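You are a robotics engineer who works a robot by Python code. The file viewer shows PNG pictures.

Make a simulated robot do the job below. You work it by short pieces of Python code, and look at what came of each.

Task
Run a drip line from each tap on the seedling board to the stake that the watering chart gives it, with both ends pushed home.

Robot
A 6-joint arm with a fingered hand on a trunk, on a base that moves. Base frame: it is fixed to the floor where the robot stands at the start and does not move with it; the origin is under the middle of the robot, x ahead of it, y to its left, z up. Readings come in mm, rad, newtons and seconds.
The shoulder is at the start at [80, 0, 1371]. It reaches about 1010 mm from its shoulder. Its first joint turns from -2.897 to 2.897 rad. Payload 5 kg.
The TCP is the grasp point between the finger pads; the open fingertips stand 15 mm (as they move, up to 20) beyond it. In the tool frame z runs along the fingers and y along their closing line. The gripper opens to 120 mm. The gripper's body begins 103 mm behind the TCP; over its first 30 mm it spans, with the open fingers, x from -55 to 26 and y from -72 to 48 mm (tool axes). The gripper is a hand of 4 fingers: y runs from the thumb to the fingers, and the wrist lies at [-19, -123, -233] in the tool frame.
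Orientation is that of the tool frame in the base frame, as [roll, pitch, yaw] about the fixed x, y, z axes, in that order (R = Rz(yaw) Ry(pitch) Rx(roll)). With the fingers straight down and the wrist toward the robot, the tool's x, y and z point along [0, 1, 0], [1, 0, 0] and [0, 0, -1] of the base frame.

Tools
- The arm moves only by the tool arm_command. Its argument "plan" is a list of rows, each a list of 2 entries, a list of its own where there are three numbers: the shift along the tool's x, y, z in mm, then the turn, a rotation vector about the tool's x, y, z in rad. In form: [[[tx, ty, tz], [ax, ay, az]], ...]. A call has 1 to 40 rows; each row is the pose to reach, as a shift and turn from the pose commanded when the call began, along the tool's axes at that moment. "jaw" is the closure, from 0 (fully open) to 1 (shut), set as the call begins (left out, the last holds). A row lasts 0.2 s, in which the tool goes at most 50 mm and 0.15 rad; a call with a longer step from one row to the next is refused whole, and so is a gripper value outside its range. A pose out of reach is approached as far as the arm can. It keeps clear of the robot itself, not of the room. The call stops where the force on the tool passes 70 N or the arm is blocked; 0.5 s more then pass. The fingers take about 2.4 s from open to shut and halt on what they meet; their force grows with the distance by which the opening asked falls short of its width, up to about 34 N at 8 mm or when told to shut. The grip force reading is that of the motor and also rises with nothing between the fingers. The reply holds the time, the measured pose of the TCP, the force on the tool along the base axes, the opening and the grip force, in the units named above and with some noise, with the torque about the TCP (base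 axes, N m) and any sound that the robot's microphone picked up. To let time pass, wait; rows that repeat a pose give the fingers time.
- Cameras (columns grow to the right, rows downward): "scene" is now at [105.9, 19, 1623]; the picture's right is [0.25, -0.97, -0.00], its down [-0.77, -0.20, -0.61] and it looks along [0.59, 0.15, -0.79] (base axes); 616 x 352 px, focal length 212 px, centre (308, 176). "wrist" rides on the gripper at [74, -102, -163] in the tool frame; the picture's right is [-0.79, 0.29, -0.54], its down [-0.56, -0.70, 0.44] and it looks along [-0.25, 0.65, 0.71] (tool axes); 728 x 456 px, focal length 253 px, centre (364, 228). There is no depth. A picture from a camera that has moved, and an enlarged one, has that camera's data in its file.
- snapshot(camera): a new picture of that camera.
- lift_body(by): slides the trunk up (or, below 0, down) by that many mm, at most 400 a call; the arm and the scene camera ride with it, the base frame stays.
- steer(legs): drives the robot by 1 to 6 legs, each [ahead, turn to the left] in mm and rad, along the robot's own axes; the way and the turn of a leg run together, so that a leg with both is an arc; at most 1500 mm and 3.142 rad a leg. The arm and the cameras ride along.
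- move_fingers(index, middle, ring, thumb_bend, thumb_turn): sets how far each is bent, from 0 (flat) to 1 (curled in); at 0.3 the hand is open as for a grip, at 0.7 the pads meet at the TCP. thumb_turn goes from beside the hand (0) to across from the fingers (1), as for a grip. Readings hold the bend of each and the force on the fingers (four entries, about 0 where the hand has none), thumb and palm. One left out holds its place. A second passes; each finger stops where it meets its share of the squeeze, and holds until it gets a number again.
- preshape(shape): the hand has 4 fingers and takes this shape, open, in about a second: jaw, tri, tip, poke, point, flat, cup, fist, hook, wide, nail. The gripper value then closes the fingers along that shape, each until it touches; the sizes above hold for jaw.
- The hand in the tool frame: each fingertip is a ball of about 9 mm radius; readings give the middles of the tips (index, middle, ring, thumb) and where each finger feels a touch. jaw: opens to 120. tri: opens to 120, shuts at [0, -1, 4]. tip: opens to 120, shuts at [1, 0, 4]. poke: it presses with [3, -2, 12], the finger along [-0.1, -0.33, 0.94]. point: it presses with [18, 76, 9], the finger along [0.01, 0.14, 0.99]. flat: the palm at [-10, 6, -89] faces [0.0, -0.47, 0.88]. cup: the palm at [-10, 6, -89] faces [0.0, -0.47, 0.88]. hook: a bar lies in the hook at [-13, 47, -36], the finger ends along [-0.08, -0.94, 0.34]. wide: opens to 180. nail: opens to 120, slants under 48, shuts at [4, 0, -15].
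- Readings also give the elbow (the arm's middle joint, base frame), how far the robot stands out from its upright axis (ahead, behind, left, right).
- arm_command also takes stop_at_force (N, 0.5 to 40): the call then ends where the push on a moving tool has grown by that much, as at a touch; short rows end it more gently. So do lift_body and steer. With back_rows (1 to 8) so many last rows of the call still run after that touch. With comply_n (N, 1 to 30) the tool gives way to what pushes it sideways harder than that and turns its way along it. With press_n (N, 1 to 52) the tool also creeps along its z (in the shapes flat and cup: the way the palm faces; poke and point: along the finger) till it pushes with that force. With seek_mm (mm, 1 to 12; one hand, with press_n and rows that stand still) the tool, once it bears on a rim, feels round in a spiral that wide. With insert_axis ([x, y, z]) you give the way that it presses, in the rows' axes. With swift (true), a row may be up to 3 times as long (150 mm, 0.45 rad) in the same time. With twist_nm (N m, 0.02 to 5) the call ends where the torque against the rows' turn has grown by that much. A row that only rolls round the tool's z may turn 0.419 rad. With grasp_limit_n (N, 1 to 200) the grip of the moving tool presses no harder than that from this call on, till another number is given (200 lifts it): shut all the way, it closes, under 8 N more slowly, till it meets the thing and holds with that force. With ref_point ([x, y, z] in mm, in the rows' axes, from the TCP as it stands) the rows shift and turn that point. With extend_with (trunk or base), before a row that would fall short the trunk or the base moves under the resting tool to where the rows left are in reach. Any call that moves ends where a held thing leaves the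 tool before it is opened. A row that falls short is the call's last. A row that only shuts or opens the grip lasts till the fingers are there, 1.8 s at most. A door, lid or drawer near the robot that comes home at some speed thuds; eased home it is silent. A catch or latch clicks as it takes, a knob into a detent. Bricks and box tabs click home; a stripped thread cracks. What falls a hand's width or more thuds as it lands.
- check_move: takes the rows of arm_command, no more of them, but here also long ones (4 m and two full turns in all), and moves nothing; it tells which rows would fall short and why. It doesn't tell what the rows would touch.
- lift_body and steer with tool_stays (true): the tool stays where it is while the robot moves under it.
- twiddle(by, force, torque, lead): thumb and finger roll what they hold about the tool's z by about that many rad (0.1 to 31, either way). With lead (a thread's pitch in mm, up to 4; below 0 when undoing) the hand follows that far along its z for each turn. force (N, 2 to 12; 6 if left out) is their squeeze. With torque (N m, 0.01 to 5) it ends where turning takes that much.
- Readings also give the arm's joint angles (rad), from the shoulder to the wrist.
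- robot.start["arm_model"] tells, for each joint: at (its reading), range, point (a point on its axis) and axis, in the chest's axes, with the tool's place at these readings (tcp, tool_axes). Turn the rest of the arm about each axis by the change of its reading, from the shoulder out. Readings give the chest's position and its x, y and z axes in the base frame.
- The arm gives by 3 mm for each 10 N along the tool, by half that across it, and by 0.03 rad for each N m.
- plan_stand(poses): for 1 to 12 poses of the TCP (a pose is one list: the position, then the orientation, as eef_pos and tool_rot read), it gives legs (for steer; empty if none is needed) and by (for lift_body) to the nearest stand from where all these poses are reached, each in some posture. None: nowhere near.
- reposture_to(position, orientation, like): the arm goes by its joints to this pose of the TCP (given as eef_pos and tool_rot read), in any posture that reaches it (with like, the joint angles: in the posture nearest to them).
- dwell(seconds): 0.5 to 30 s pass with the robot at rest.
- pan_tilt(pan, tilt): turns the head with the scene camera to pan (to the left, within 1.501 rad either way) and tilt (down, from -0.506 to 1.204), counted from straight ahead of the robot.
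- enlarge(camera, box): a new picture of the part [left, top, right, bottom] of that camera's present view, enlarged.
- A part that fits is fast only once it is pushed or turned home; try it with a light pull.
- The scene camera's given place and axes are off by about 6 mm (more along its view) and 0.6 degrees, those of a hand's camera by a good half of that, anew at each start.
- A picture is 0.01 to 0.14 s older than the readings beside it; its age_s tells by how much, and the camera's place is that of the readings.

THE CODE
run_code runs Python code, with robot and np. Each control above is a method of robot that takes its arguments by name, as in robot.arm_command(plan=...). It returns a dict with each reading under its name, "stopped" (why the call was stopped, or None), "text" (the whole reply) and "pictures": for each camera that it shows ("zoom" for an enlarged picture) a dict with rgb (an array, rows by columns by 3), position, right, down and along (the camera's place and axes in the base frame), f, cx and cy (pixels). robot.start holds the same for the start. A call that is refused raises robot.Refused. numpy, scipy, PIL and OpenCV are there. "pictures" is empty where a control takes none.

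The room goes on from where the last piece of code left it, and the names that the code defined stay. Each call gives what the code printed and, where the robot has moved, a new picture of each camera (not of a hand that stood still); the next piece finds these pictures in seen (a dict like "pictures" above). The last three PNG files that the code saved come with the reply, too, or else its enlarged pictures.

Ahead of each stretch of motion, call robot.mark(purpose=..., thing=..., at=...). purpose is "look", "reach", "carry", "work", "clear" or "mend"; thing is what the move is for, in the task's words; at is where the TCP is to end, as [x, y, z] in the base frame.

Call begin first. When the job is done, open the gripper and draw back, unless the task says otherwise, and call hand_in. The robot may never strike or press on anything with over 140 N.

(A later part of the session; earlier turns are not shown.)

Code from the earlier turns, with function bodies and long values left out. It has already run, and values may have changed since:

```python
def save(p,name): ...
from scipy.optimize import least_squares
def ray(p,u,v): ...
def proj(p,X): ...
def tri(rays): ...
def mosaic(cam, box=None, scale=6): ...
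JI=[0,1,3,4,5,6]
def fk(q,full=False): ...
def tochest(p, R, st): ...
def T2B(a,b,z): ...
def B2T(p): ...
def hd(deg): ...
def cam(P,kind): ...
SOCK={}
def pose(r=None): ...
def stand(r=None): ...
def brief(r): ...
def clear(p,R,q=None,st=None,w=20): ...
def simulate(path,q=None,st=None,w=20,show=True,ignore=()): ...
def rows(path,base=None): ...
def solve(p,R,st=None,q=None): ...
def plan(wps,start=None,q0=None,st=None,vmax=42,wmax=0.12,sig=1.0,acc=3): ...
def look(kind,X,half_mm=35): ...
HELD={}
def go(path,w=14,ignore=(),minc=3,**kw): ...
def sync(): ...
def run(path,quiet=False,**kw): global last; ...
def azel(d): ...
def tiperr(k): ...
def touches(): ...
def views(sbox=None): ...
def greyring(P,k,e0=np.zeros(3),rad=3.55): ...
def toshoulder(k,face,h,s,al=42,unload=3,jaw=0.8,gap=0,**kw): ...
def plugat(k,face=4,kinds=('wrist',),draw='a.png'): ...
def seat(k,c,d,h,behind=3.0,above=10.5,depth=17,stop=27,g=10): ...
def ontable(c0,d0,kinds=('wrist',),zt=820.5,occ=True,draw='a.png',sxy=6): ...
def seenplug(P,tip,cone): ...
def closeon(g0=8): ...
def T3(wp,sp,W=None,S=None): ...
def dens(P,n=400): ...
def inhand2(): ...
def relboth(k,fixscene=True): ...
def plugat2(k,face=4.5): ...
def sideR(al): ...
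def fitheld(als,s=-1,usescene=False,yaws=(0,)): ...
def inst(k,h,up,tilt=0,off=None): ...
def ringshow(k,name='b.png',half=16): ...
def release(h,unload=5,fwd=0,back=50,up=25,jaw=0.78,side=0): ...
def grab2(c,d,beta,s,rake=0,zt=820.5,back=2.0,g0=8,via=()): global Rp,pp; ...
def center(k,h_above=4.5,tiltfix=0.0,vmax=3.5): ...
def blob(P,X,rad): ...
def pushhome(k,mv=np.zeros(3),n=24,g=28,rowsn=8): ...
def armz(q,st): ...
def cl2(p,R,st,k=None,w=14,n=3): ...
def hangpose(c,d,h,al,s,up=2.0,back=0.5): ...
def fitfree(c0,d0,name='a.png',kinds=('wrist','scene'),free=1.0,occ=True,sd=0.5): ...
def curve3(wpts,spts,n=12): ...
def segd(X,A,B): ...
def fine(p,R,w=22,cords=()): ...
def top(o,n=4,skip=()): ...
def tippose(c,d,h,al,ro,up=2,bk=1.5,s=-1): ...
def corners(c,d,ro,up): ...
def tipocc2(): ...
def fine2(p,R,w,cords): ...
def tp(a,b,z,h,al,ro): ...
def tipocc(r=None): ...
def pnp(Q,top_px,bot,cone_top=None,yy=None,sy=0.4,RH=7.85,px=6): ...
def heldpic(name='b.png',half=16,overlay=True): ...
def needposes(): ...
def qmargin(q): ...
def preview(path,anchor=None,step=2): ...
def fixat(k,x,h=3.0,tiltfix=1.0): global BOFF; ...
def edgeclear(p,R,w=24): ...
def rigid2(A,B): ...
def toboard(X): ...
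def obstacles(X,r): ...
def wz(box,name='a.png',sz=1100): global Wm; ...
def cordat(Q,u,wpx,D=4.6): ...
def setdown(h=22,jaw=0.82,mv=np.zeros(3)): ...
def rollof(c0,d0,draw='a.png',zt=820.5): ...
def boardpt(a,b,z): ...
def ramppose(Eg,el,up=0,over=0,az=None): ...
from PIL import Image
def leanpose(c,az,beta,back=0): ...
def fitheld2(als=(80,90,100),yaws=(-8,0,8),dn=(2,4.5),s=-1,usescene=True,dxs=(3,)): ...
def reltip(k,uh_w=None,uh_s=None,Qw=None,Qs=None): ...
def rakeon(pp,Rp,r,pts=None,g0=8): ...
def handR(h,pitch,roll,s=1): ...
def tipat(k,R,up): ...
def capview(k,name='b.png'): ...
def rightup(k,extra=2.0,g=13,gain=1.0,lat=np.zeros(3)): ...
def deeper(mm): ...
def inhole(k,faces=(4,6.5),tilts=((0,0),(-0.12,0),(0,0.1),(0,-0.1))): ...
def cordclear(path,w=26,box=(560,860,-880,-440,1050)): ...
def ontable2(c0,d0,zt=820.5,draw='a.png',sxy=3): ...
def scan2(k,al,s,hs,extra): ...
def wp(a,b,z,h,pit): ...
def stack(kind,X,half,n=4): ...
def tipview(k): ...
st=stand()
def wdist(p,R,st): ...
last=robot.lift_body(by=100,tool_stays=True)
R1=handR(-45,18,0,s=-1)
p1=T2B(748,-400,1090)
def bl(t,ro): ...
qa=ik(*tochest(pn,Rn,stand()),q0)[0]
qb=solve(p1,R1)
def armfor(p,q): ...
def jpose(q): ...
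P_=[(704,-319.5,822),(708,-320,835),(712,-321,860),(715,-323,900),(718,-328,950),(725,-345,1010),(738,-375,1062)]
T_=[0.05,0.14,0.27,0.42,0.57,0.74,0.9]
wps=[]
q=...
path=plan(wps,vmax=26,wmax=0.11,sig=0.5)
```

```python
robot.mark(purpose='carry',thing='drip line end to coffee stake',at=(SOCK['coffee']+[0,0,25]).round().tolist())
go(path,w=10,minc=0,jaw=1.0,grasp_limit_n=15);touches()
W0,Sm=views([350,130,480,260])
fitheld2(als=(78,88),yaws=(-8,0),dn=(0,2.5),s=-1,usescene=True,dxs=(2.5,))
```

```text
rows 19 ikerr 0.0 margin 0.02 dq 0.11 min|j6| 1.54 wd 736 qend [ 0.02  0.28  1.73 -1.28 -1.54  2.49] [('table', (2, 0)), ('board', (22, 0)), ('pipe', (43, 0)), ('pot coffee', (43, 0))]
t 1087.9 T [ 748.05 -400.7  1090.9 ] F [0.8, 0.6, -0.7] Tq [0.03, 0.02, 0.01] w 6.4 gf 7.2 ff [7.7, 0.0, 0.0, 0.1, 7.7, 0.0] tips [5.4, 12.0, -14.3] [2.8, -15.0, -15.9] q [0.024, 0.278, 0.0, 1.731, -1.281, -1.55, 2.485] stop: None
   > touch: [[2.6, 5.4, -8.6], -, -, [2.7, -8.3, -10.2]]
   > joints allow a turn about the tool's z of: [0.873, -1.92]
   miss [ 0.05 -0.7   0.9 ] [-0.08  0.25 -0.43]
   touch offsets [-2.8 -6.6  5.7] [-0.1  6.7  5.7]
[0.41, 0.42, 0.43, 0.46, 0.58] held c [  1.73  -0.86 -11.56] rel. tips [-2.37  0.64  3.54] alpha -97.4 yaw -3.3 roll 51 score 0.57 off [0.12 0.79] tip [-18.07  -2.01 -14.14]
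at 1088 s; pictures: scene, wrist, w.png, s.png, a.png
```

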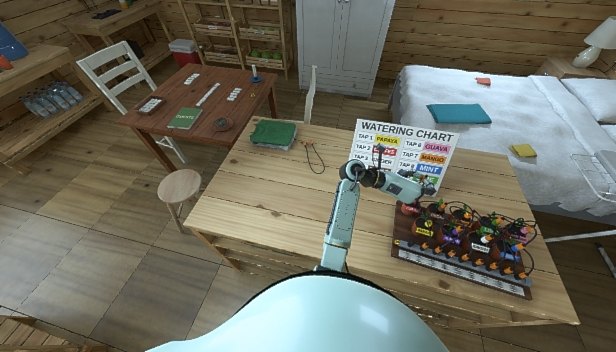

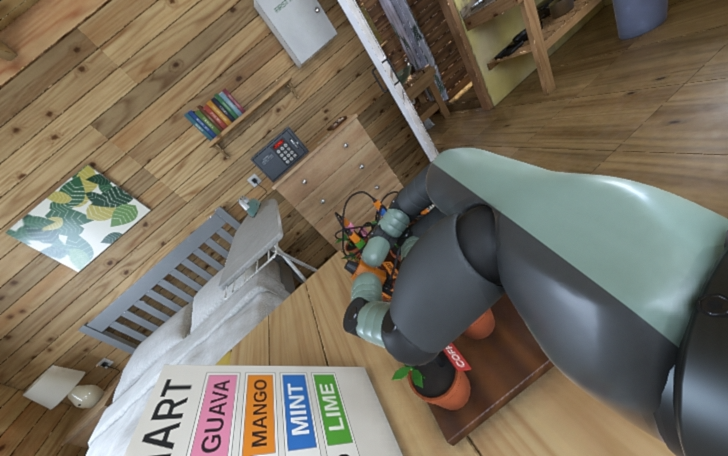

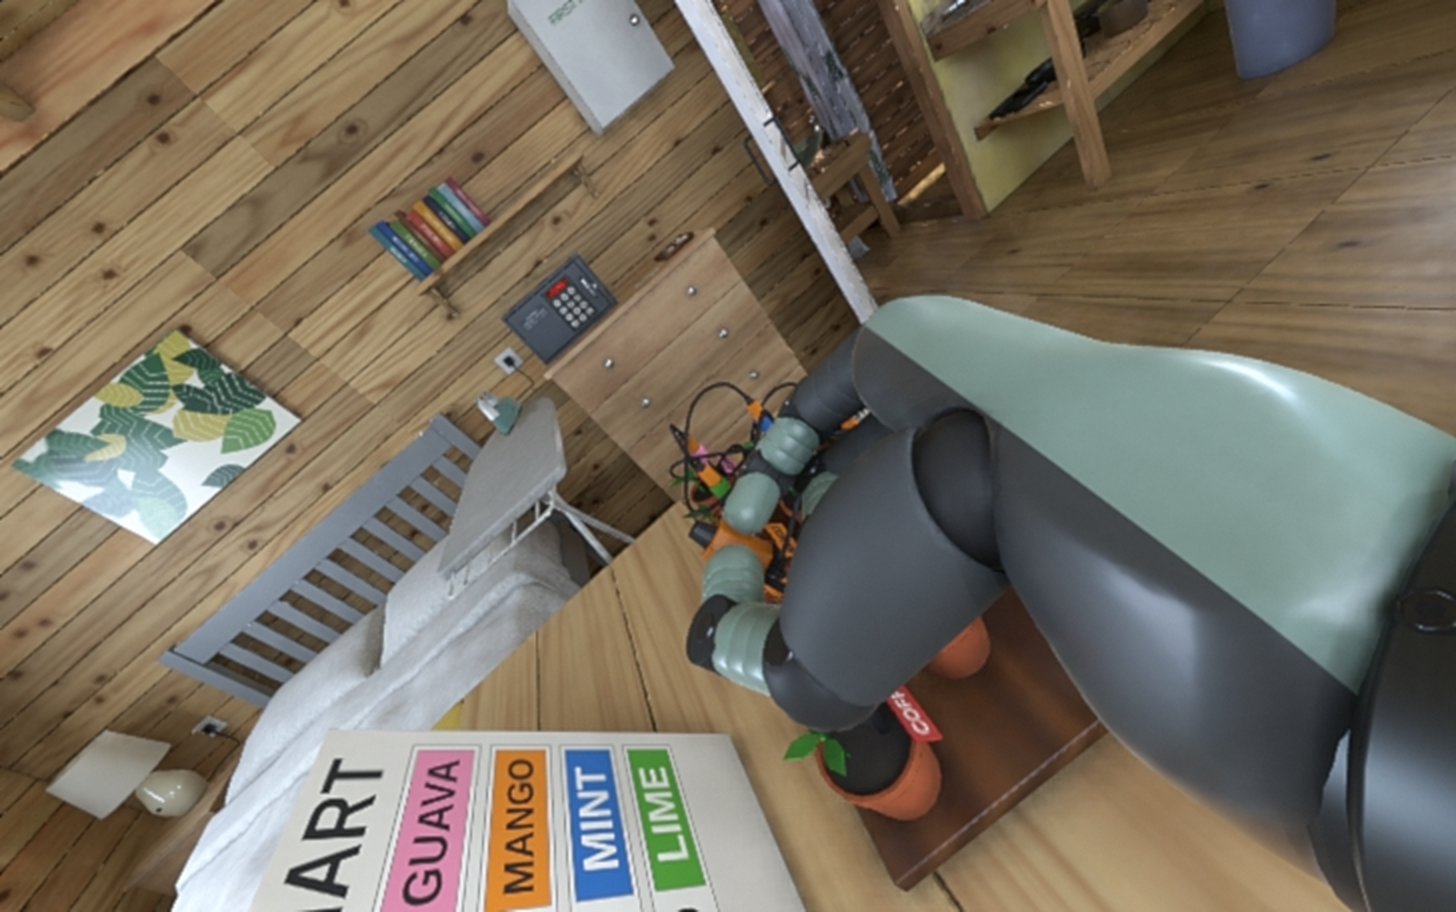

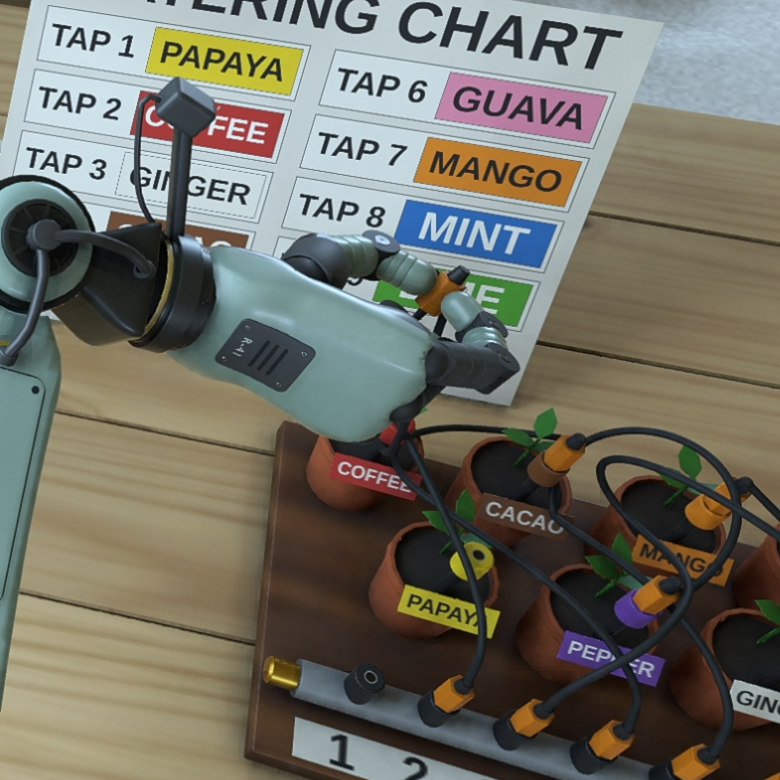

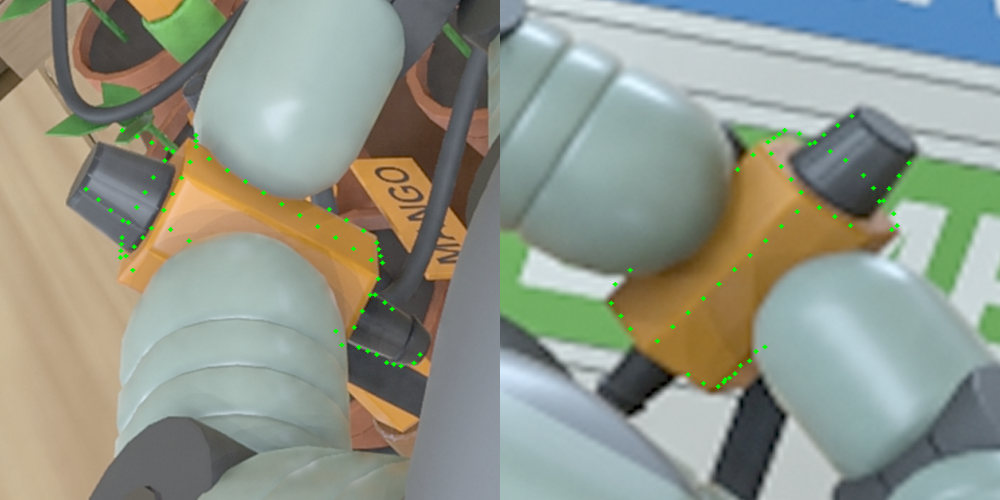

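```python
fitheld2(als=(92,100,108),yaws=(-6,2),dn=(4,6),s=-1,usescene=True,dxs=(2.5,))
print(last['text'])
p,R=pose();Pw=look('wrist',p+R@HELD['c'],40);save(Pw,'w.png');Ps=stack('scene',p+R@HELD['c']-[0,0,20],60);Image.fromarray(Ps['rgb']).resize((1232,704),Image.BICUBIC).save('s.png')
```

```text
[0.73, 0.74, 0.74, 0.74, 0.74] held c [  1.09  -1.3  -10.49] rel. tips [-3.01  0.2   4.61] alpha -101.4 yaw -1.3 roll 3 score 0.72 off [0.33 1.43] tip [-18.51  -1.77 -14.45]
time_s: 1087.9
eef_pos: [839.3, -106.7, 1088.8]
tool_rot: [3.137, -1.25, -0.419]
ft_force: [0.8, 0.6, -0.7]
torque: [0.03, 0.02, 0.01]
grip_width: 6.4
gripper_force: 7.2
shape: nail
bend: [0.74, 1.0, 1.0, 0.48, 1.0]
finger forces: [7.7, 0.0, 0.0, 0.1, 7.7, 0.0]
fingertips: [[5.4, 12.0, -14.3], [-11.1, -1.1, -69.4], [-32.4, -3.8, -77.8], [2.8, -15.0, -15.9]]
touch: [[2.6, 5.4, -8.6], -, -, [2.7, -8.3, -10.2]]
joint angles: [0.024, 0.278, 0.0, 1.731, -1.281, -1.55, 2.485]
elbow: [376.4, -6.4, 1032.6]
joints allow a turn about the tool's z of: [0.873, -1.92]
trunk travel left (down, up): [-697.0, 143.0]
robot x, y, heading: [157.5, -83.6, 0.358]
stands out: [658.0, 296.0, 338.0, 338.0]
chest position: [161.6, -82.9, 1415.0]
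chest axes: [[0.937, 0.3493, 0.0], [-0.3493, 0.937, 0.0], [0.0, 0.0, 1.0]]
head pan, tilt: [0.248, 0.916]
at 1088 s; pictures: a.png, w.png, s.png
```

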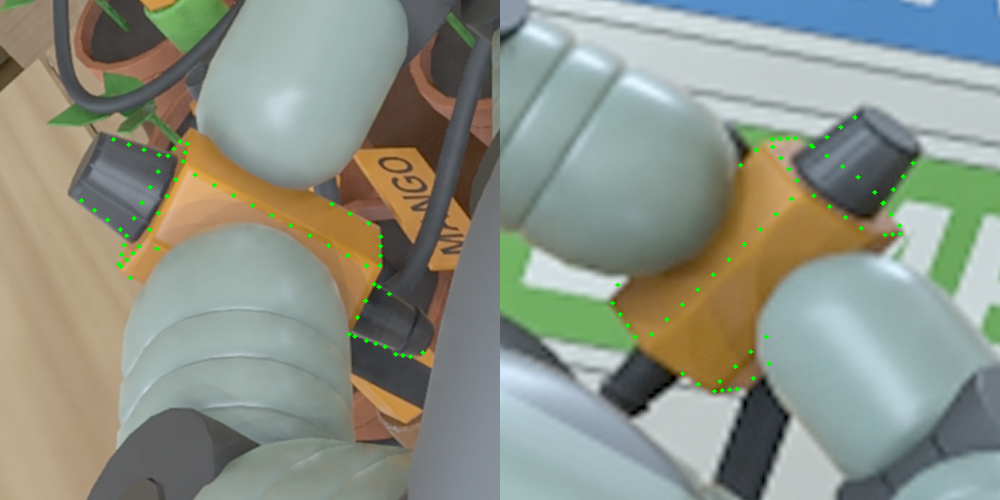

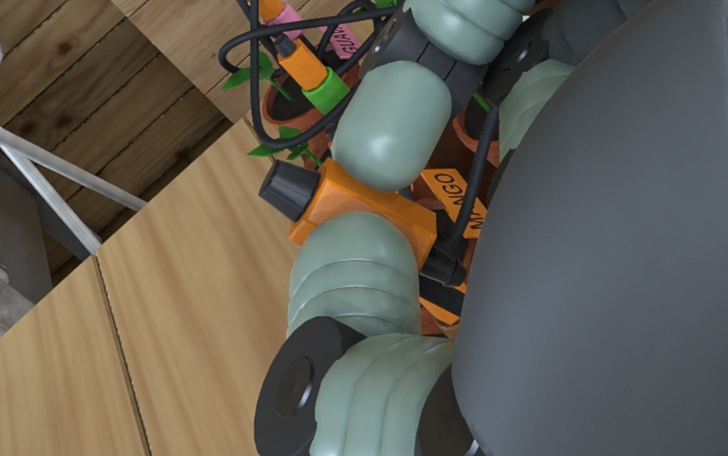

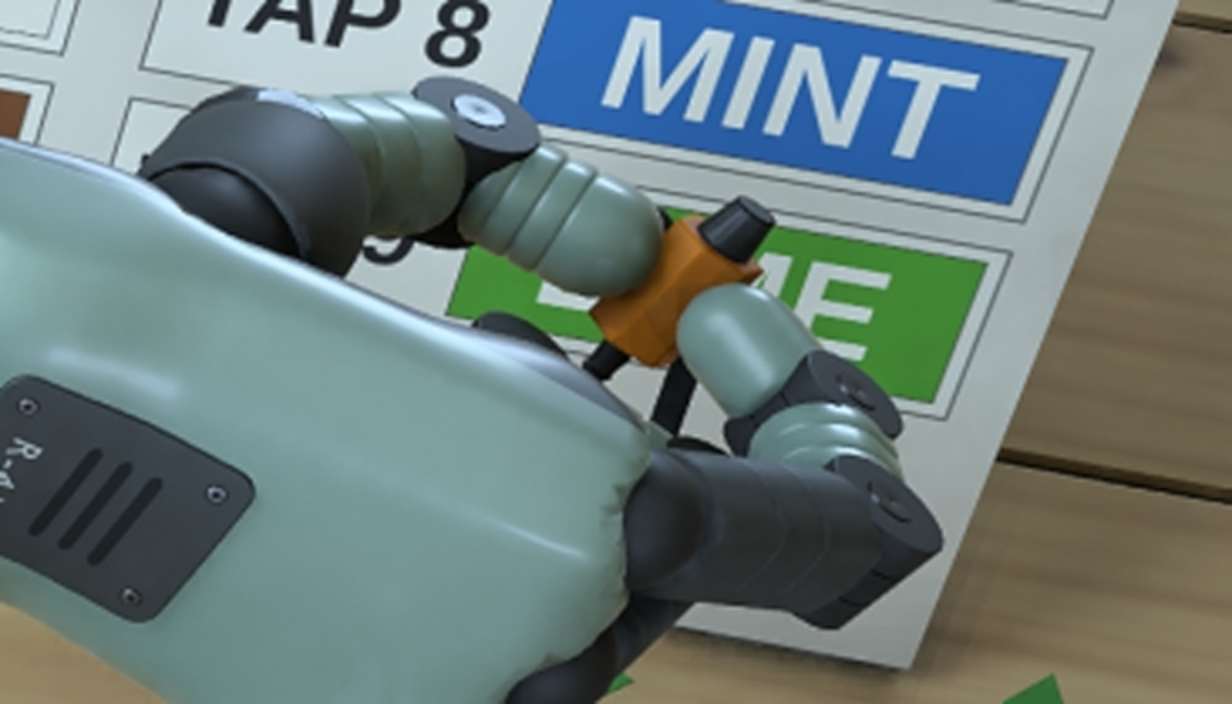

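```python
H=-45;Rt=handR(H,10,0,s=-1);pt=tipat('coffee',Rt,130)+hd(H)*6
s2=(st[0],st[1],st[2],stand()[3]-100)
print(cl2(pt-[0,0,100],Rt,s2,k='coffee',w=8),cl2(tipat('coffee',handR(H,6,0,s=-1),-9),handR(H,6,0,s=-1),s2,k='coffee',w=8))
path=plan([(pt,Rt)],vmax=16,wmax=0.06);go(path,w=8);touches()
last=robot.lift_body(by=-100);sync();brief(last);touches()
W0,Sm=views([370,150,490,260])
fitheld2(als=(92,100,108),yaws=(-6,2),dn=(4,6),s=-1,usescene=True,dxs=(2.5,));print(B2T(tiperr('coffee')))
```

```text
(array([ 0.12,  0.32,  1.58, -1.35, -1.37,  2.67]), [('papaya', 35.8), ('pot coffee', 50.5), ('pot papaya', 56.7)]) (array([ 0.11,  0.28,  1.47, -1.44, -1.34,  2.87]), [('pot coffee', 12.1), ('pot papaya', 22.3), ('papaya', 23.0)])
rows 6 ikerr 0.0 margin 0.33 dq 0.05 min|j6| 1.38 wd 583 qend [ 0.11  0.32  1.58 -1.35 -1.38  2.67] [('coffee', (110, 5)), ('cacao', (111, 5)), ('papaya', (116, 5)), ('leaf papaya', (116, 5))]
t 1089.5 T [ 773.61 -449.74 1091.04] F [-0.1, 0.0, -0.9] Tq [-0.01, 0.01, 0.03] w 6.4 gf 7.0 ff [6.9, 0.0, 0.0, 0.0, 7.2, 0.0] tips [5.4, 12.0, -14.3] [2.8, -15.0, -15.9] q [0.117, 0.309, 0.0, 1.587, -1.346, -1.368, 2.674] stop: None
   > touch: [[2.1, 4.7, -8.7], -, -, [2.8, -8.2, -9.8]]
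   > joints allow a turn about the tool's z of: [0.698, -1.92]
   miss [ 0.59 -0.4   0.13] [ 0.1  -0.08  0.3 ]
   touch offsets [-3.3 -7.3  5.6] [0.  6.8 6.1]
t 1091.3 T [ 772.18 -449.83  991.7 ] F [0.5, -0.3, 1.2] Tq [0.0, -0.02, 0.01] w 6.4 gf 7.2 ff [6.5, 0.0, 0.1, 0.0, 7.4, 0.1] tips [5.4, 12.0, -14.3] [2.8, -15.0, -15.9] q [0.119, 0.305, 0.0, 1.58, -1.347, -1.367, 2.683] stop: None
   > touch: [[1.7, 4.9, -8.9], -, -, [4.0, -8.1, -9.3]]
   touch offsets [-3.7 -7.1  5.4] [1.2 6.9 6.6]
[0.73, 0.73, 0.73, 0.74, 0.75] held c [ 0.43 -1.09 -9.97] rel. tips [-3.67  0.41  5.13] alpha -104.6 yaw -1.4 roll 2 score 0.71 off [-0.15  1.08] tip [-18.91  -1.56 -15.01]
[ 2.84 -4.42 30.5 ]
at 1091 s; pictures: scene, wrist, w.png, s.png, a.png
```

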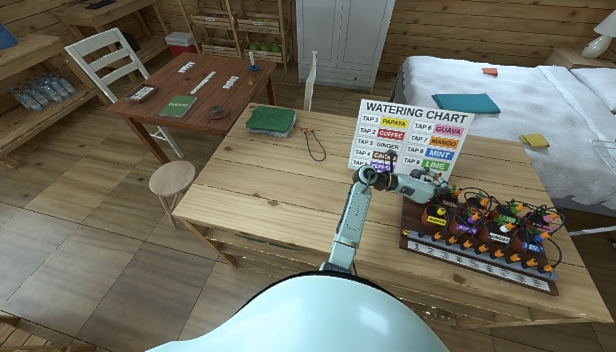

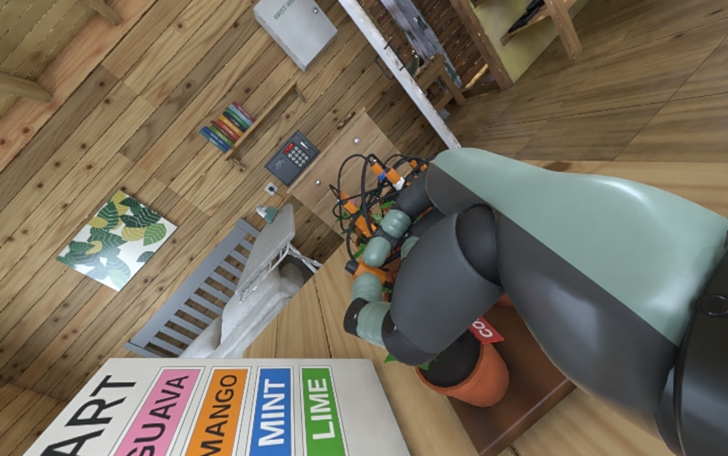

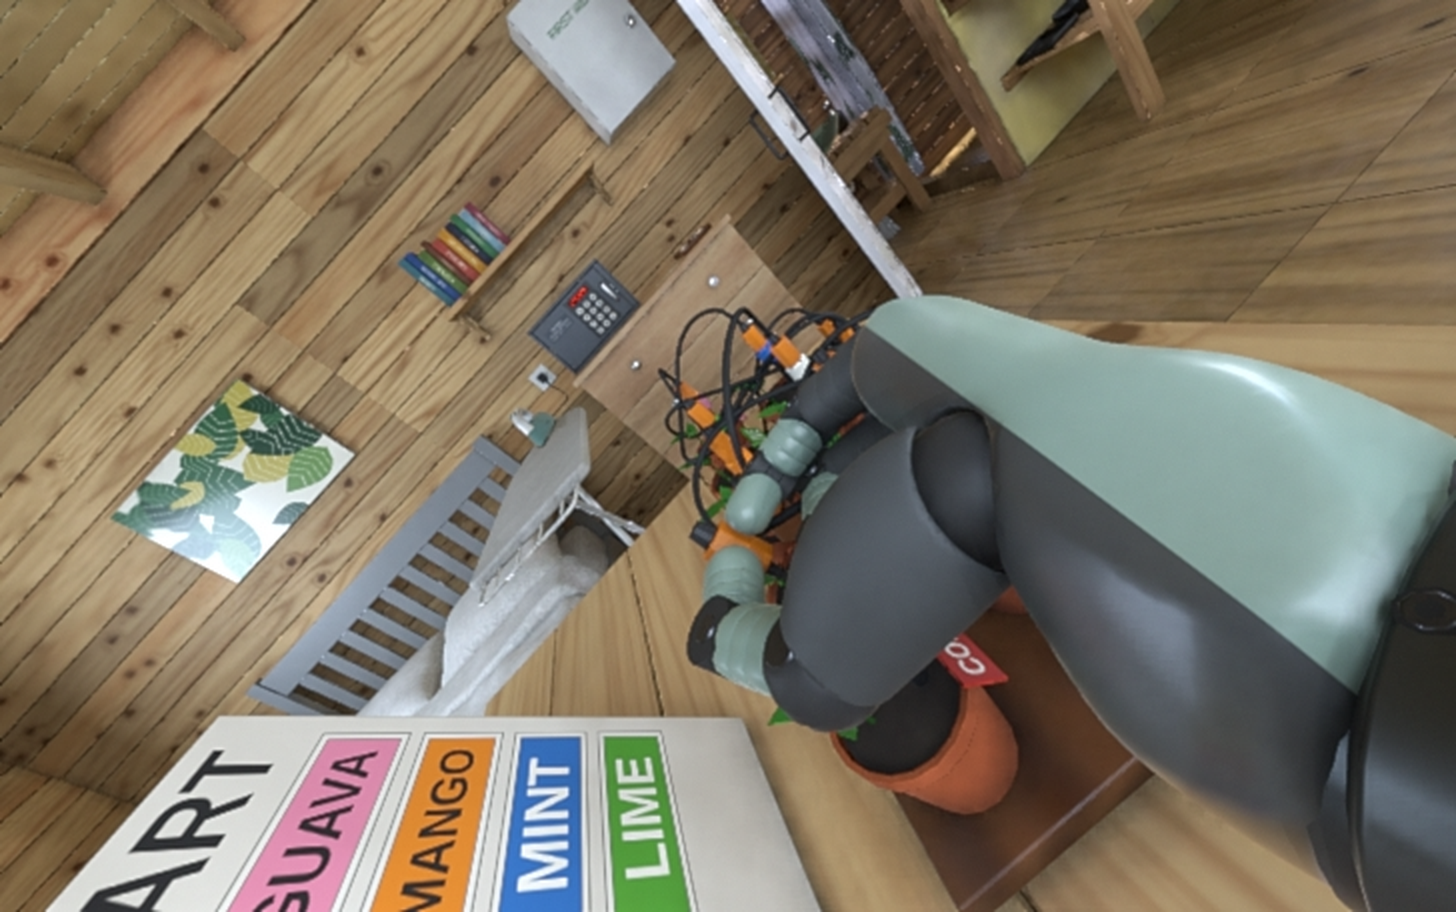

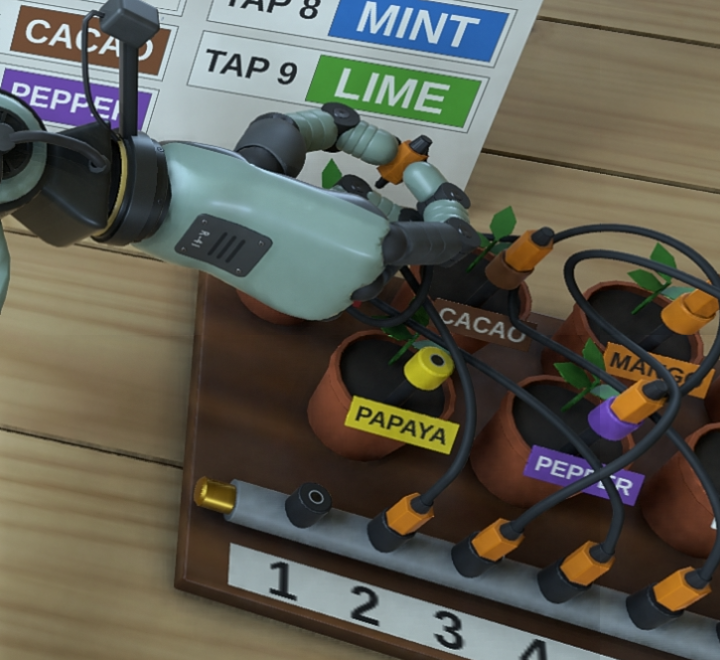

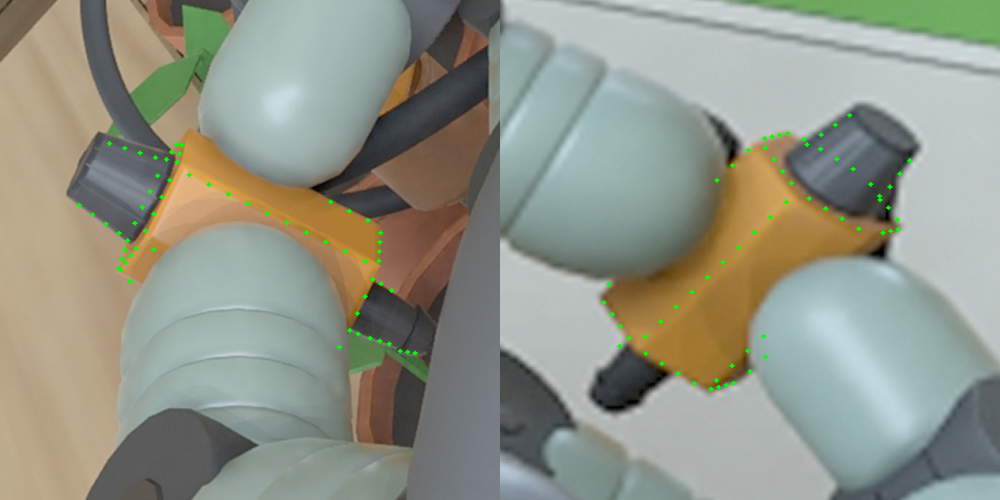

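```python
for dz in (0,-40,-80):
    s2=(st[0],st[1],st[2],stand()[3]+dz)
    for h in (-30,-38,-46):
        for pit in (2,-4,-10):
            R=handR(h,pit,0,s=-1);p=tipat('coffee',R,-9);q=solve(p,R,s2);o=clear(p,R,q,s2,8);o.pop('coffee')
            print(dz,h,pit,q[[1,5,6]].round(2),[(a,round(b)) for a,b in sorted(o.items(),key=lambda t:t[1])[:4]])
```

```text
0 -30 2 [ 0.14 -1.    2.89] [('leaf papaya', -4), ('pot papaya', 9), ('leaf coffee', 11), ('papaya', 12)]
0 -30 -4 [ 0.14 -0.98  3.09] [('leaf papaya', -4), ('pot papaya', 2), ('pot coffee', 9), ('papaya', 12)]
0 -30 -10 [ 0.15 -0.98 -3.  ] [('pot papaya', -5), ('leaf papaya', -5), ('pot coffee', 6), ('papaya', 10)]
0 -38 2 [ 0.21 -1.18  2.94] [('leaf papaya', 2), ('leaf coffee', 10), ('pot coffee', 11), ('pot papaya', 15)]
0 -38 -4 [ 0.21 -1.16  3.11] [('leaf papaya', 1), ('pot coffee', 8), ('pot papaya', 9), ('leaf coffee', 11)]
0 -38 -10 [ 0.22 -1.17 -3.  ] [('leaf papaya', 1), ('pot papaya', 4), ('pot coffee', 4), ('leaf coffee', 12)]
0 -46 2 [ 0.29 -1.34  2.99] [('leaf papaya', 6), ('leaf coffee', 9), ('pot coffee', 10), ('pot papaya', 20)]
0 -46 -4 [ 0.29 -1.33  3.14] [('leaf papaya', 6), ('pot coffee', 6), ('leaf coffee', 10), ('pot papaya', 16)]
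0 -46 -10 [ 0.3  -1.34 -2.99] [('pot coffee', 3), ('leaf papaya', 5), ('leaf coffee', 10), ('pot papaya', 11)]
-40 -30 2 [ 0.15 -1.02  2.76] [('leaf papaya', -4), ('pot papaya', 9), ('leaf coffee', 11), ('papaya', 12)]
-40 -30 -4 [ 0.14 -0.98  2.95] [('leaf papaya', -4), ('pot papaya', 2), ('pot coffee', 9), ('papaya', 12)]
-40 -30 -10 [ 0.15 -0.97 -3.14] [('pot papaya', -5), ('leaf papaya', -5), ('pot coffee', 6), ('papaya', 10)]
-40 -38 2 [ 0.22 -1.19  2.82] [('leaf papaya', 2), ('leaf coffee', 10), ('pot coffee', 11), ('pot papaya', 15)]
-40 -38 -4 [ 0.21 -1.16  2.98] [('leaf papaya', 1), ('pot coffee', 8), ('pot papaya', 9), ('leaf coffee', 11)]
-40 -38 -10 [ 0.22 -1.16 -3.13] [('leaf papaya', 1), ('pot papaya', 4), ('pot coffee', 4), ('leaf coffee', 12)]
-40 -46 2 [ 0.3  -1.35  2.87] [('leaf papaya', 6), ('leaf coffee', 9), ('pot coffee', 10), ('pot papaya', 20)]
-40 -46 -4 [ 0.29 -1.33  3.02] [('leaf papaya', 6), ('pot coffee', 6), ('leaf coffee', 10), ('pot papaya', 16)]
-40 -46 -10 [ 0.3  -1.33 -3.11] [('pot coffee', 3), ('leaf papaya', 5), ('leaf coffee', 10), ('pot papaya', 11)]
-80 -30 2 [ 0.17 -1.05  2.63] [('leaf papaya', -4), ('pot papaya', 9), ('leaf coffee', 11), ('papaya', 12)]
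-80 -30 -4 [ 0.16 -1.    2.81] [('leaf papaya', -4), ('pot papaya', 2), ('pot coffee', 9), ('papaya', 12)]
-80 -30 -10 [ 0.16 -0.97  3.01] [('pot papaya', -5), ('leaf papaya', -5), ('table', 1), ('pot coffee', 6)]
-80 -38 2 [ 0.24 -1.21  2.7 ] [('leaf papaya', 2), ('leaf coffee', 10), ('pot coffee', 11), ('pot papaya', 15)]
-80 -38 -4 [ 0.23 -1.17  2.86] [('leaf papaya', 1), ('table', 7), ('pot coffee', 8), ('pot papaya', 9)]
-80 -38 -10 [ 0.22 -1.15  3.03] [('table', -2), ('leaf papaya', 1), ('pot papaya', 4), ('pot coffee', 4)]
-80 -46 2 [ 0.31 -1.36  2.76] [('leaf papaya', 6), ('leaf coffee', 9), ('pot coffee', 10), ('table', 16)]
-80 -46 -4 [ 0.3  -1.33  2.9 ] [('leaf papaya', 6), ('pot coffee', 6), ('table', 10), ('leaf coffee', 10)]
-80 -46 -10 [ 0.3  -1.32  3.05] [('pot coffee', 3), ('table', 3), ('leaf papaya', 5), ('leaf coffee', 10)]
at 1091 s; pictures: none, as the robot has not moved
```

```python
last=robot.lift_body(by=-55,tool_stays=True);sync();brief(last);touches()
BOFF=T2B(0.6,-1.5,0)
H=-44;Rt=handR(H,-3,0,s=-1);pt=tipat('coffee',Rt,6)
print(cl2(pt,Rt,stand(),k='coffee',w=8),cl2(pt-[0,0,16],Rt,stand(),k='coffee',w=8))
path=plan([(pt,Rt)],vmax=8,wmax=0.05);go(path+[path[-1]],w=8,ignore=('coffee','leaf papaya','leaf coffee'),minc=0);touches()
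fitheld2(als=(98,106),yaws=(-4,2),dn=(4,6),s=-1,usescene=True,dxs=(3.5,));print(B2T(tiperr('coffee')),azel(pose()[1]@HELD['d']))
Qs=tipview('coffee');Qa=capview('coffee')
```

```text
t 1092.7 T [ 772.26 -450.79  990.98] F [-0.8, -0.4, 0.0] Tq [0.0, 0.0, 0.0] w 6.4 gf 6.8 ff [6.5, 0.0, 0.0, 0.0, 7.4, 0.0] tips [5.4, 12.0, -14.3] [2.8, -15.0, -15.9] q [0.119, 0.344, 0.0, 1.691, -1.319, -1.401, 2.534] stop: None
   > touch: [[2.6, 5.1, -8.6], -, -, [4.0, -7.4, -10.1]]
   touch offsets [-2.8 -6.9  5.7] [1.2 7.6 5.8]
(array([ 0.11,  0.28,  1.57, -1.54, -1.29,  2.9 ]), [('pot coffee', 21.0), ('pot papaya', 26.3), ('papaya', 29.0)]) (array([ 0.11,  0.27,  1.53, -1.55, -1.29,  2.94]), [('pot coffee', 6.7), ('pot papaya', 14.7), ('papaya', 18.5)])
rows 8 ikerr 0.0 margin 0.10 dq 0.08 min|j6| 1.29 wd 586 qend [ 0.11  0.28  1.57 -1.54 -1.29  2.9 ] [('pot coffee', (21, 6)), ('pot papaya', (26, 6)), ('papaya', (29, 5)), ('table', (33, 7))]
t 1094.4 T [ 766.94 -441.7   970.53] F [-0.5, 0.2, 0.6] Tq [-0.02, 0.02, 0.0] w 6.4 gf 7.1 ff [6.2, 0.0, 0.0, 0.1, 7.3, 0.0] tips [5.4, 12.0, -14.3] [2.8, -15.0, -15.9] q [0.106, 0.274, 0.0, 1.56, -1.545, -1.293, 2.911] stop: None
   > touch: [[1.7, 5.1, -8.9], -, -, [5.2, -7.8, -10.9]]
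   > joints allow a turn about the tool's z of: [0.349, -1.571]
   miss [ 0.66  0.75 -0.34] [-0.33 -0.28  0.1 ]
   touch offsets [-3.7 -6.9  5.4] [2.4 7.2 5. ]
[0.59, 0.61, 0.63, 0.64, 0.64] held c [  0.46  -1.26 -10.28] rel. tips [-3.64  0.24  4.82] alpha -105.5 yaw -1.9 roll 2 score 0.59 off [0.45 0.52] tip [-18.8   -1.93 -15.64]
[0.49 1.3  5.63] (np.float64(127.9), np.float64(-77.7))
at 1095 s; pictures: scene, wrist, a.png, s.png, b.png
```

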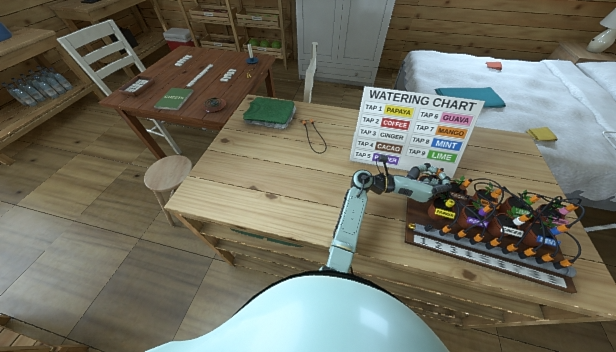

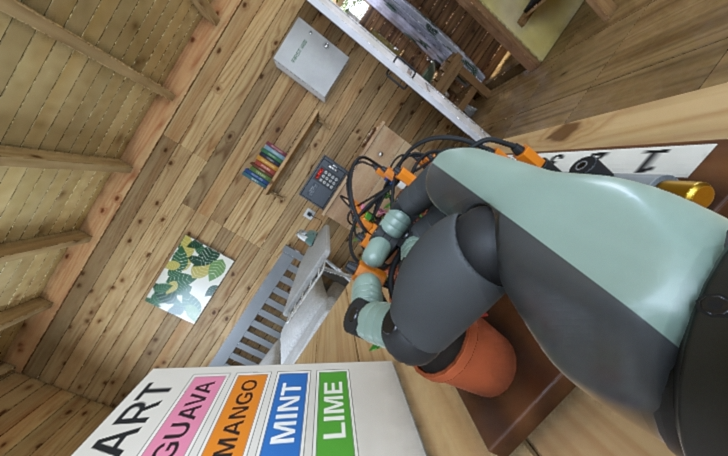

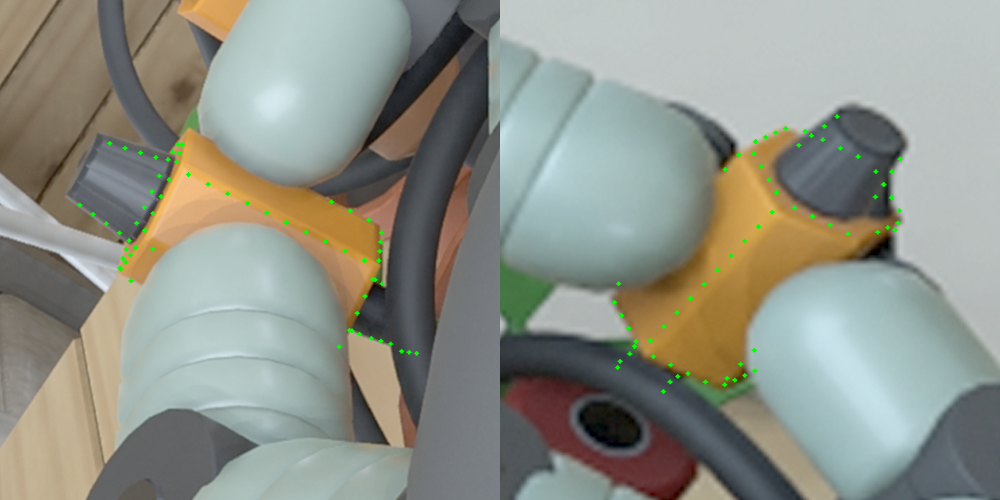

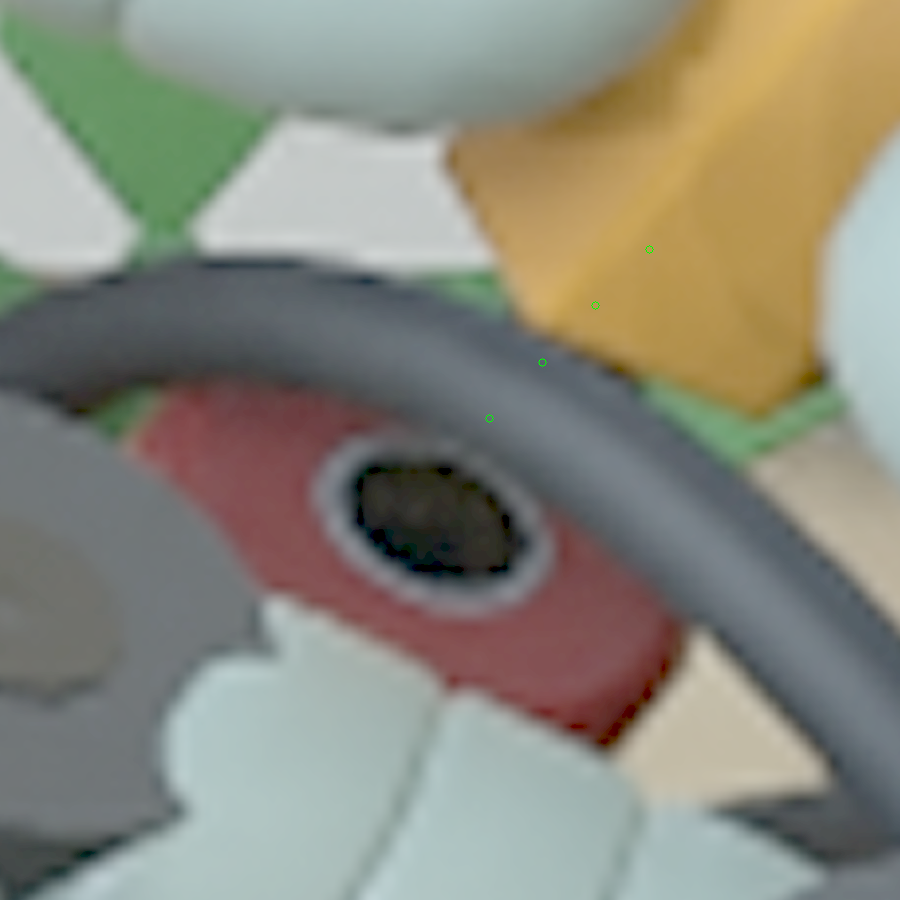

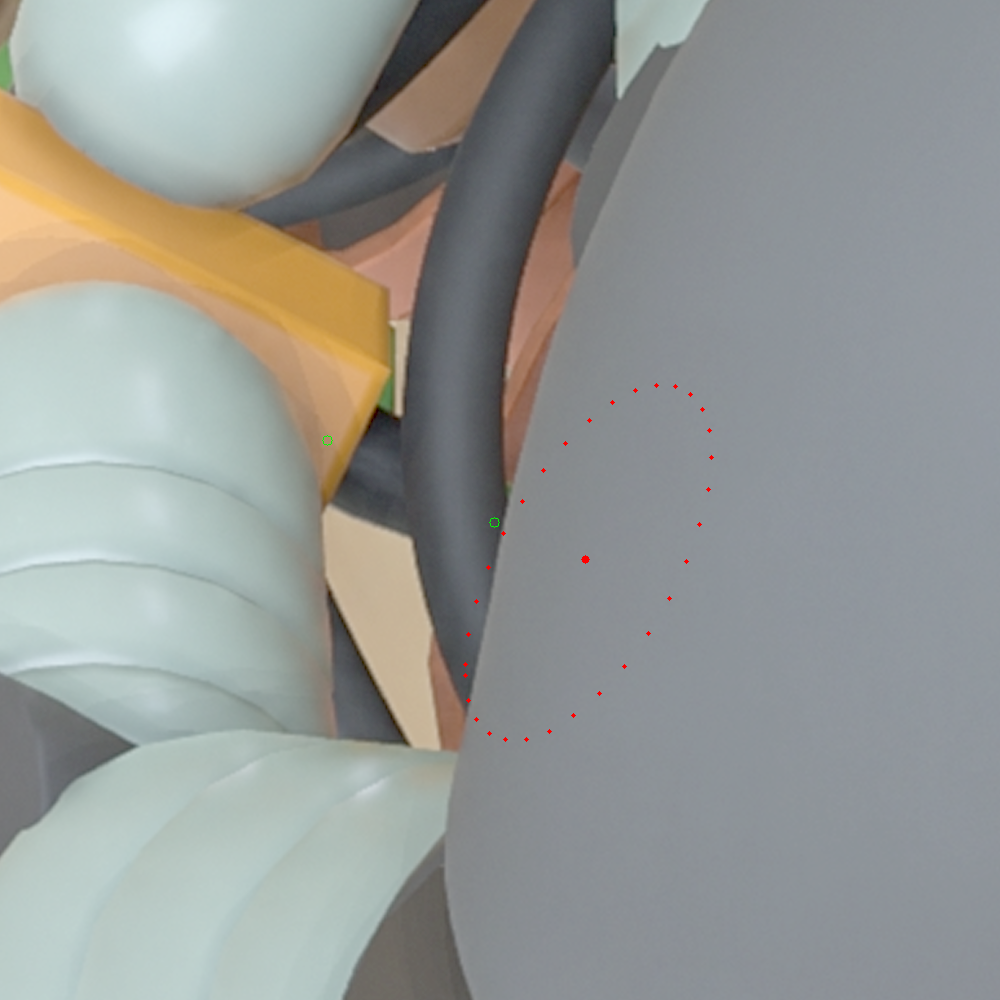

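```python
Sm=cam(mosaic('scene',[410,160,470,220],18),'scene');save(Sm,'s.png')
Wz=cam(mosaic('wrist',[320,130,540,380],4),'wrist');save(Wz,'w.png')
# triangulate the cord: scene points in Qs, wrist polyline in Qa
sp=[(40,345),(150,318),(250,318),(350,340),(450,385),(550,450),(650,535),(750,635),(850,750)]
wp_=np.array([(570,20),(535,90),(495,180),(470,270),(455,370),(455,470),(465,560),(485,640),(500,690)],float)
U=np.r_[0,np.cumsum(np.linalg.norm(np.diff(wp_,axis=0),axis=1))];t=np.linspace(0,U[-1],300);Wd=np.stack([np.interp(t,U,wp_[:,i]) for i in range(2)],1)
for s_ in sp:
    best=min((tri([ray(Qa,*w),ray(Qs,*s_)]) for w in Wd),key=lambda r:r[1][0]);print(s_,B2T(best[0]-SOCK['coffee']-BOFF).round(1),round(best[1][0],1))
```

```text
(40, 345) [-19.8  27.1  26.7] 0.0
(150, 318) [-14.3  21.4  23.1] 0.0
(250, 318) [-10.1  16.   19.4] 0.0
(350, 340) [-7.7 11.3 16.6] 0.0
(450, 385) [-7.8  7.4 15.4] 0.0
(550, 450) [-10.1   4.4  15.5] 0.0
(650, 535) [-13.2   1.5  15.6] 0.0
(750, 635) [-16.6  -1.6  15.1] 0.0
(850, 750) [-20.5  -4.6  14.6] 0.0
at 1095 s; pictures: s.png, w.png
```

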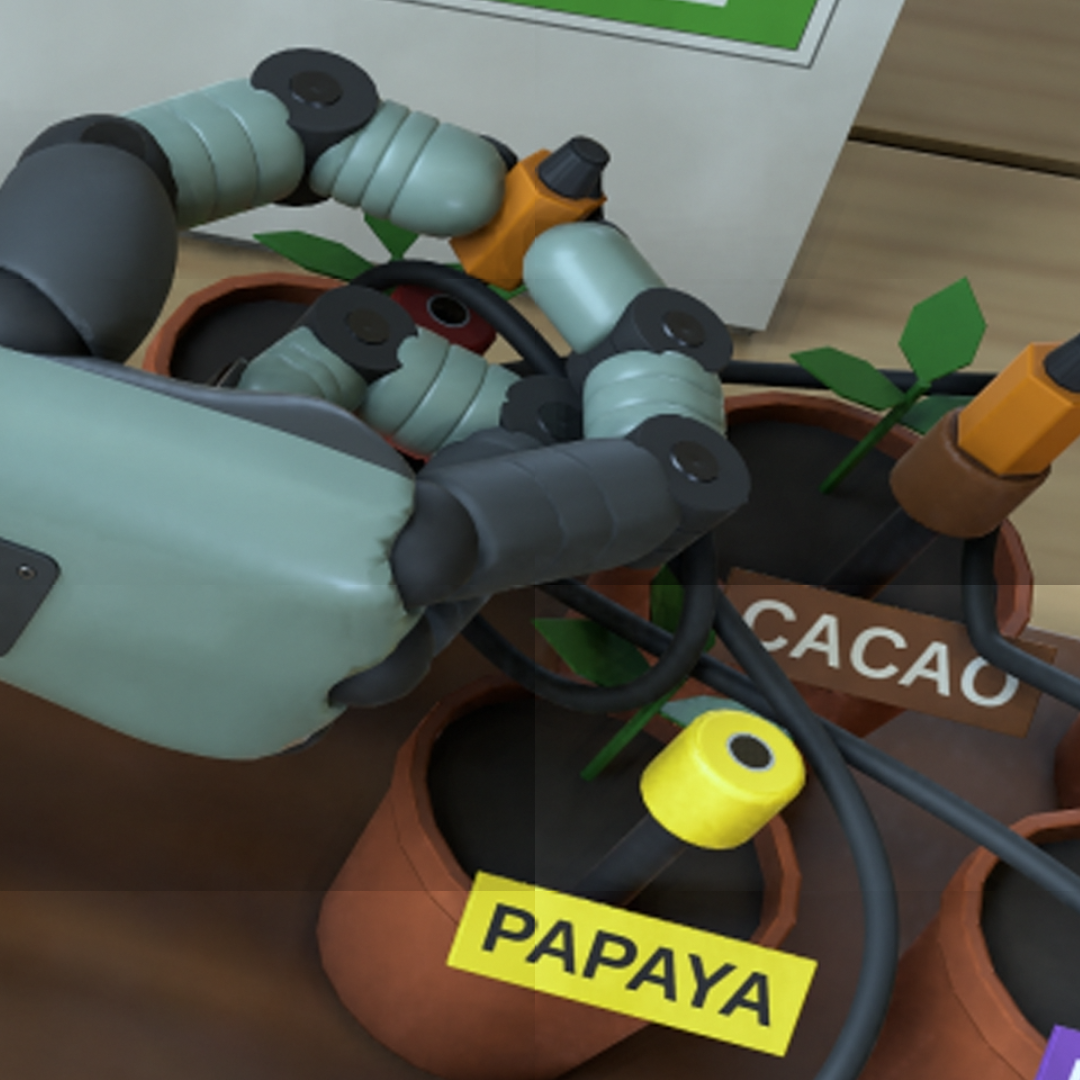

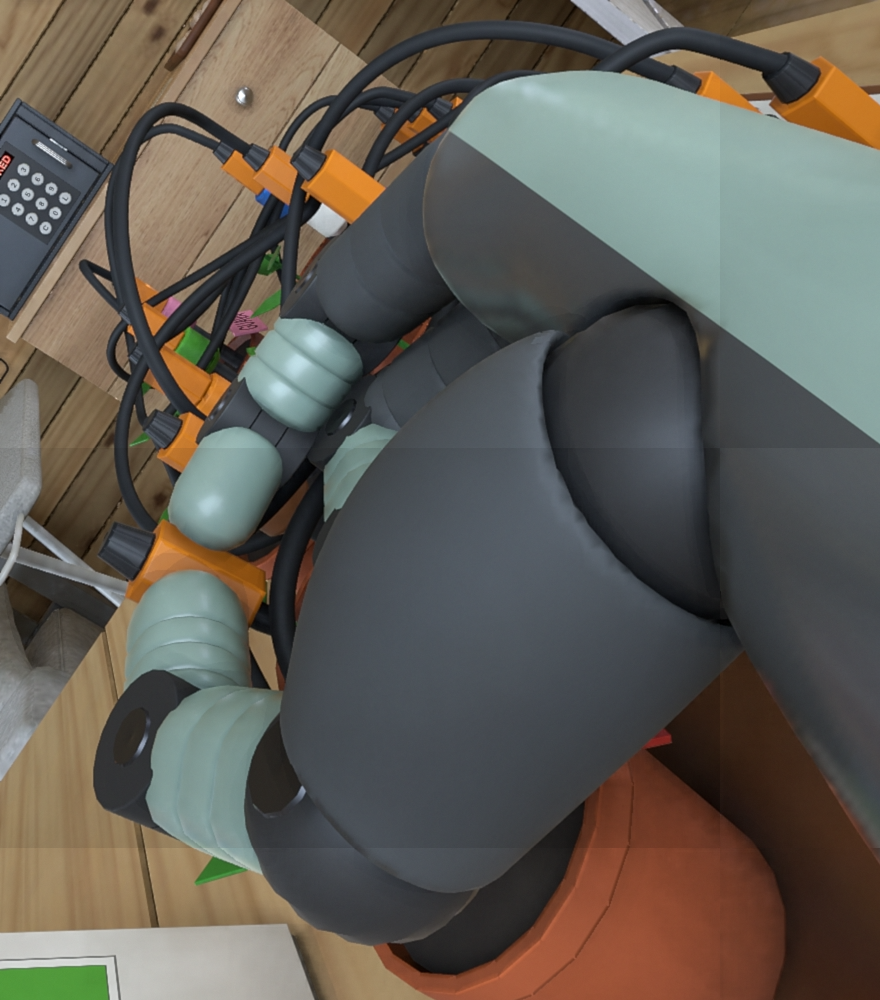

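```python
p,R=pose();s=Qs['f']/((SOCK['coffee']-Qs['position'])@Qs['along']);X=SOCK['coffee']
J=np.stack([proj(Qs,X+T2B(*x))-proj(Qs,X) for x in np.eye(3)],1);print(J,proj(Qs,X+BOFF))
ut=proj(Qs,p+R@(HELD['c']+20*HELD['d']))+HELD['off']*s
for z_ in (4.5,5.6,6.6): print(z_,np.linalg.solve(J[:,:2],ut-[436,520]-J[:,2]*z_))
Pw=look('wrist',SOCK['t1'],25);e=greyring(Pw,'t1',BOFF);print('t1',B2T(e[0]),e[1:])
```

```text
[[ -3.08 -29.65  13.25]
 [-21.72  -5.34 -16.84]] [441.84 516.77]
4.5 [1.17 0.1 ]
5.6 [0.18 0.69]
6.6 [-0.73  1.23]
t1 [-0.58 -3.38  0.  ] (np.float64(1.0), np.float64(3.244359731853225))
at 1095 s; pictures: 4051_zoom.png
```

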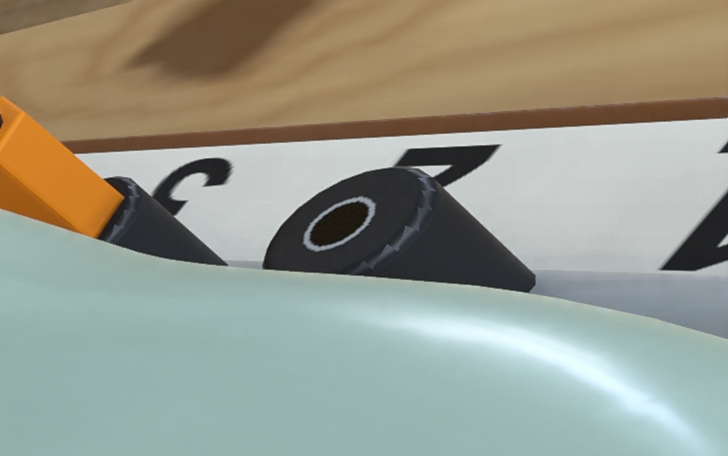

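```python
robot.mark(purpose='work',thing='drip line end into coffee stake',at=(pose()[0]-[0,0,15]).round().tolist())
pn,Rn=pose();corr=T2B(-0.9,-0.2,0)
run([(pn+corr*min(1,z_/3)-[0,0,z_],Rn) for z_ in (1.5,3,4.5,6,7.5,9,9,9)],stop_at_force=2.8);touches()
fitheld2(als=(98,106),yaws=(-4,2),dn=(4,6),s=-1,usescene=True,dxs=(3.5,));print(B2T(tiperr('coffee')),azel(pose()[1]@HELD['d']))
Qs=tipview('coffee')
```

```text
t 1096.3 T [ 765.66 -440.96  965.1 ] F [0.3, 1.5, 0.5] Tq [0.03, 0.02, -0.03] w 6.3 gf 11.3 ff [8.7, 0.0, 0.0, 0.1, 11.0, 0.0] tips [6.1, 12.5, -15.2] [2.8, -15.0, -15.9] q [0.106, 0.269, 0.0, 1.553, -1.548, -1.293, 2.925] stop: stopped in row 6: the force on the tool changed by as much as was asked; the commanded pose now lies on the row's line, as far along as the tool got
   > touch: [[8.4, 6.2, -8.1], -, -, [7.1, -9.2, -8.4]]
   > joints allow a turn about the tool's z of: [0.349, -1.571]
   > stopped in row 6: the force on the tool changed by as much as was asked; the commanded pose now lies on the row's line, as far along as the tool got
   miss [-0.37  0.94  3.57] [ 0.03  0.02 -0.05]
   touch offsets [ 2.3 -6.3  7.1] [4.3 5.8 7.5]
[0.57, 0.58, 0.58, 0.6, 0.62] held c [ 0.93 -1.09 -9.85] rel. tips [-3.52  0.16  5.7 ] alpha -106.9 yaw -2.1 roll 56 score 0.62 off [-0.13  0.64] tip [-18.19  -1.84 -15.67]
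[-0.88  2.05  0.82] (np.float64(127.6), np.float64(-76.3))
at 1096 s; pictures: scene, wrist, a.png, s.png
```

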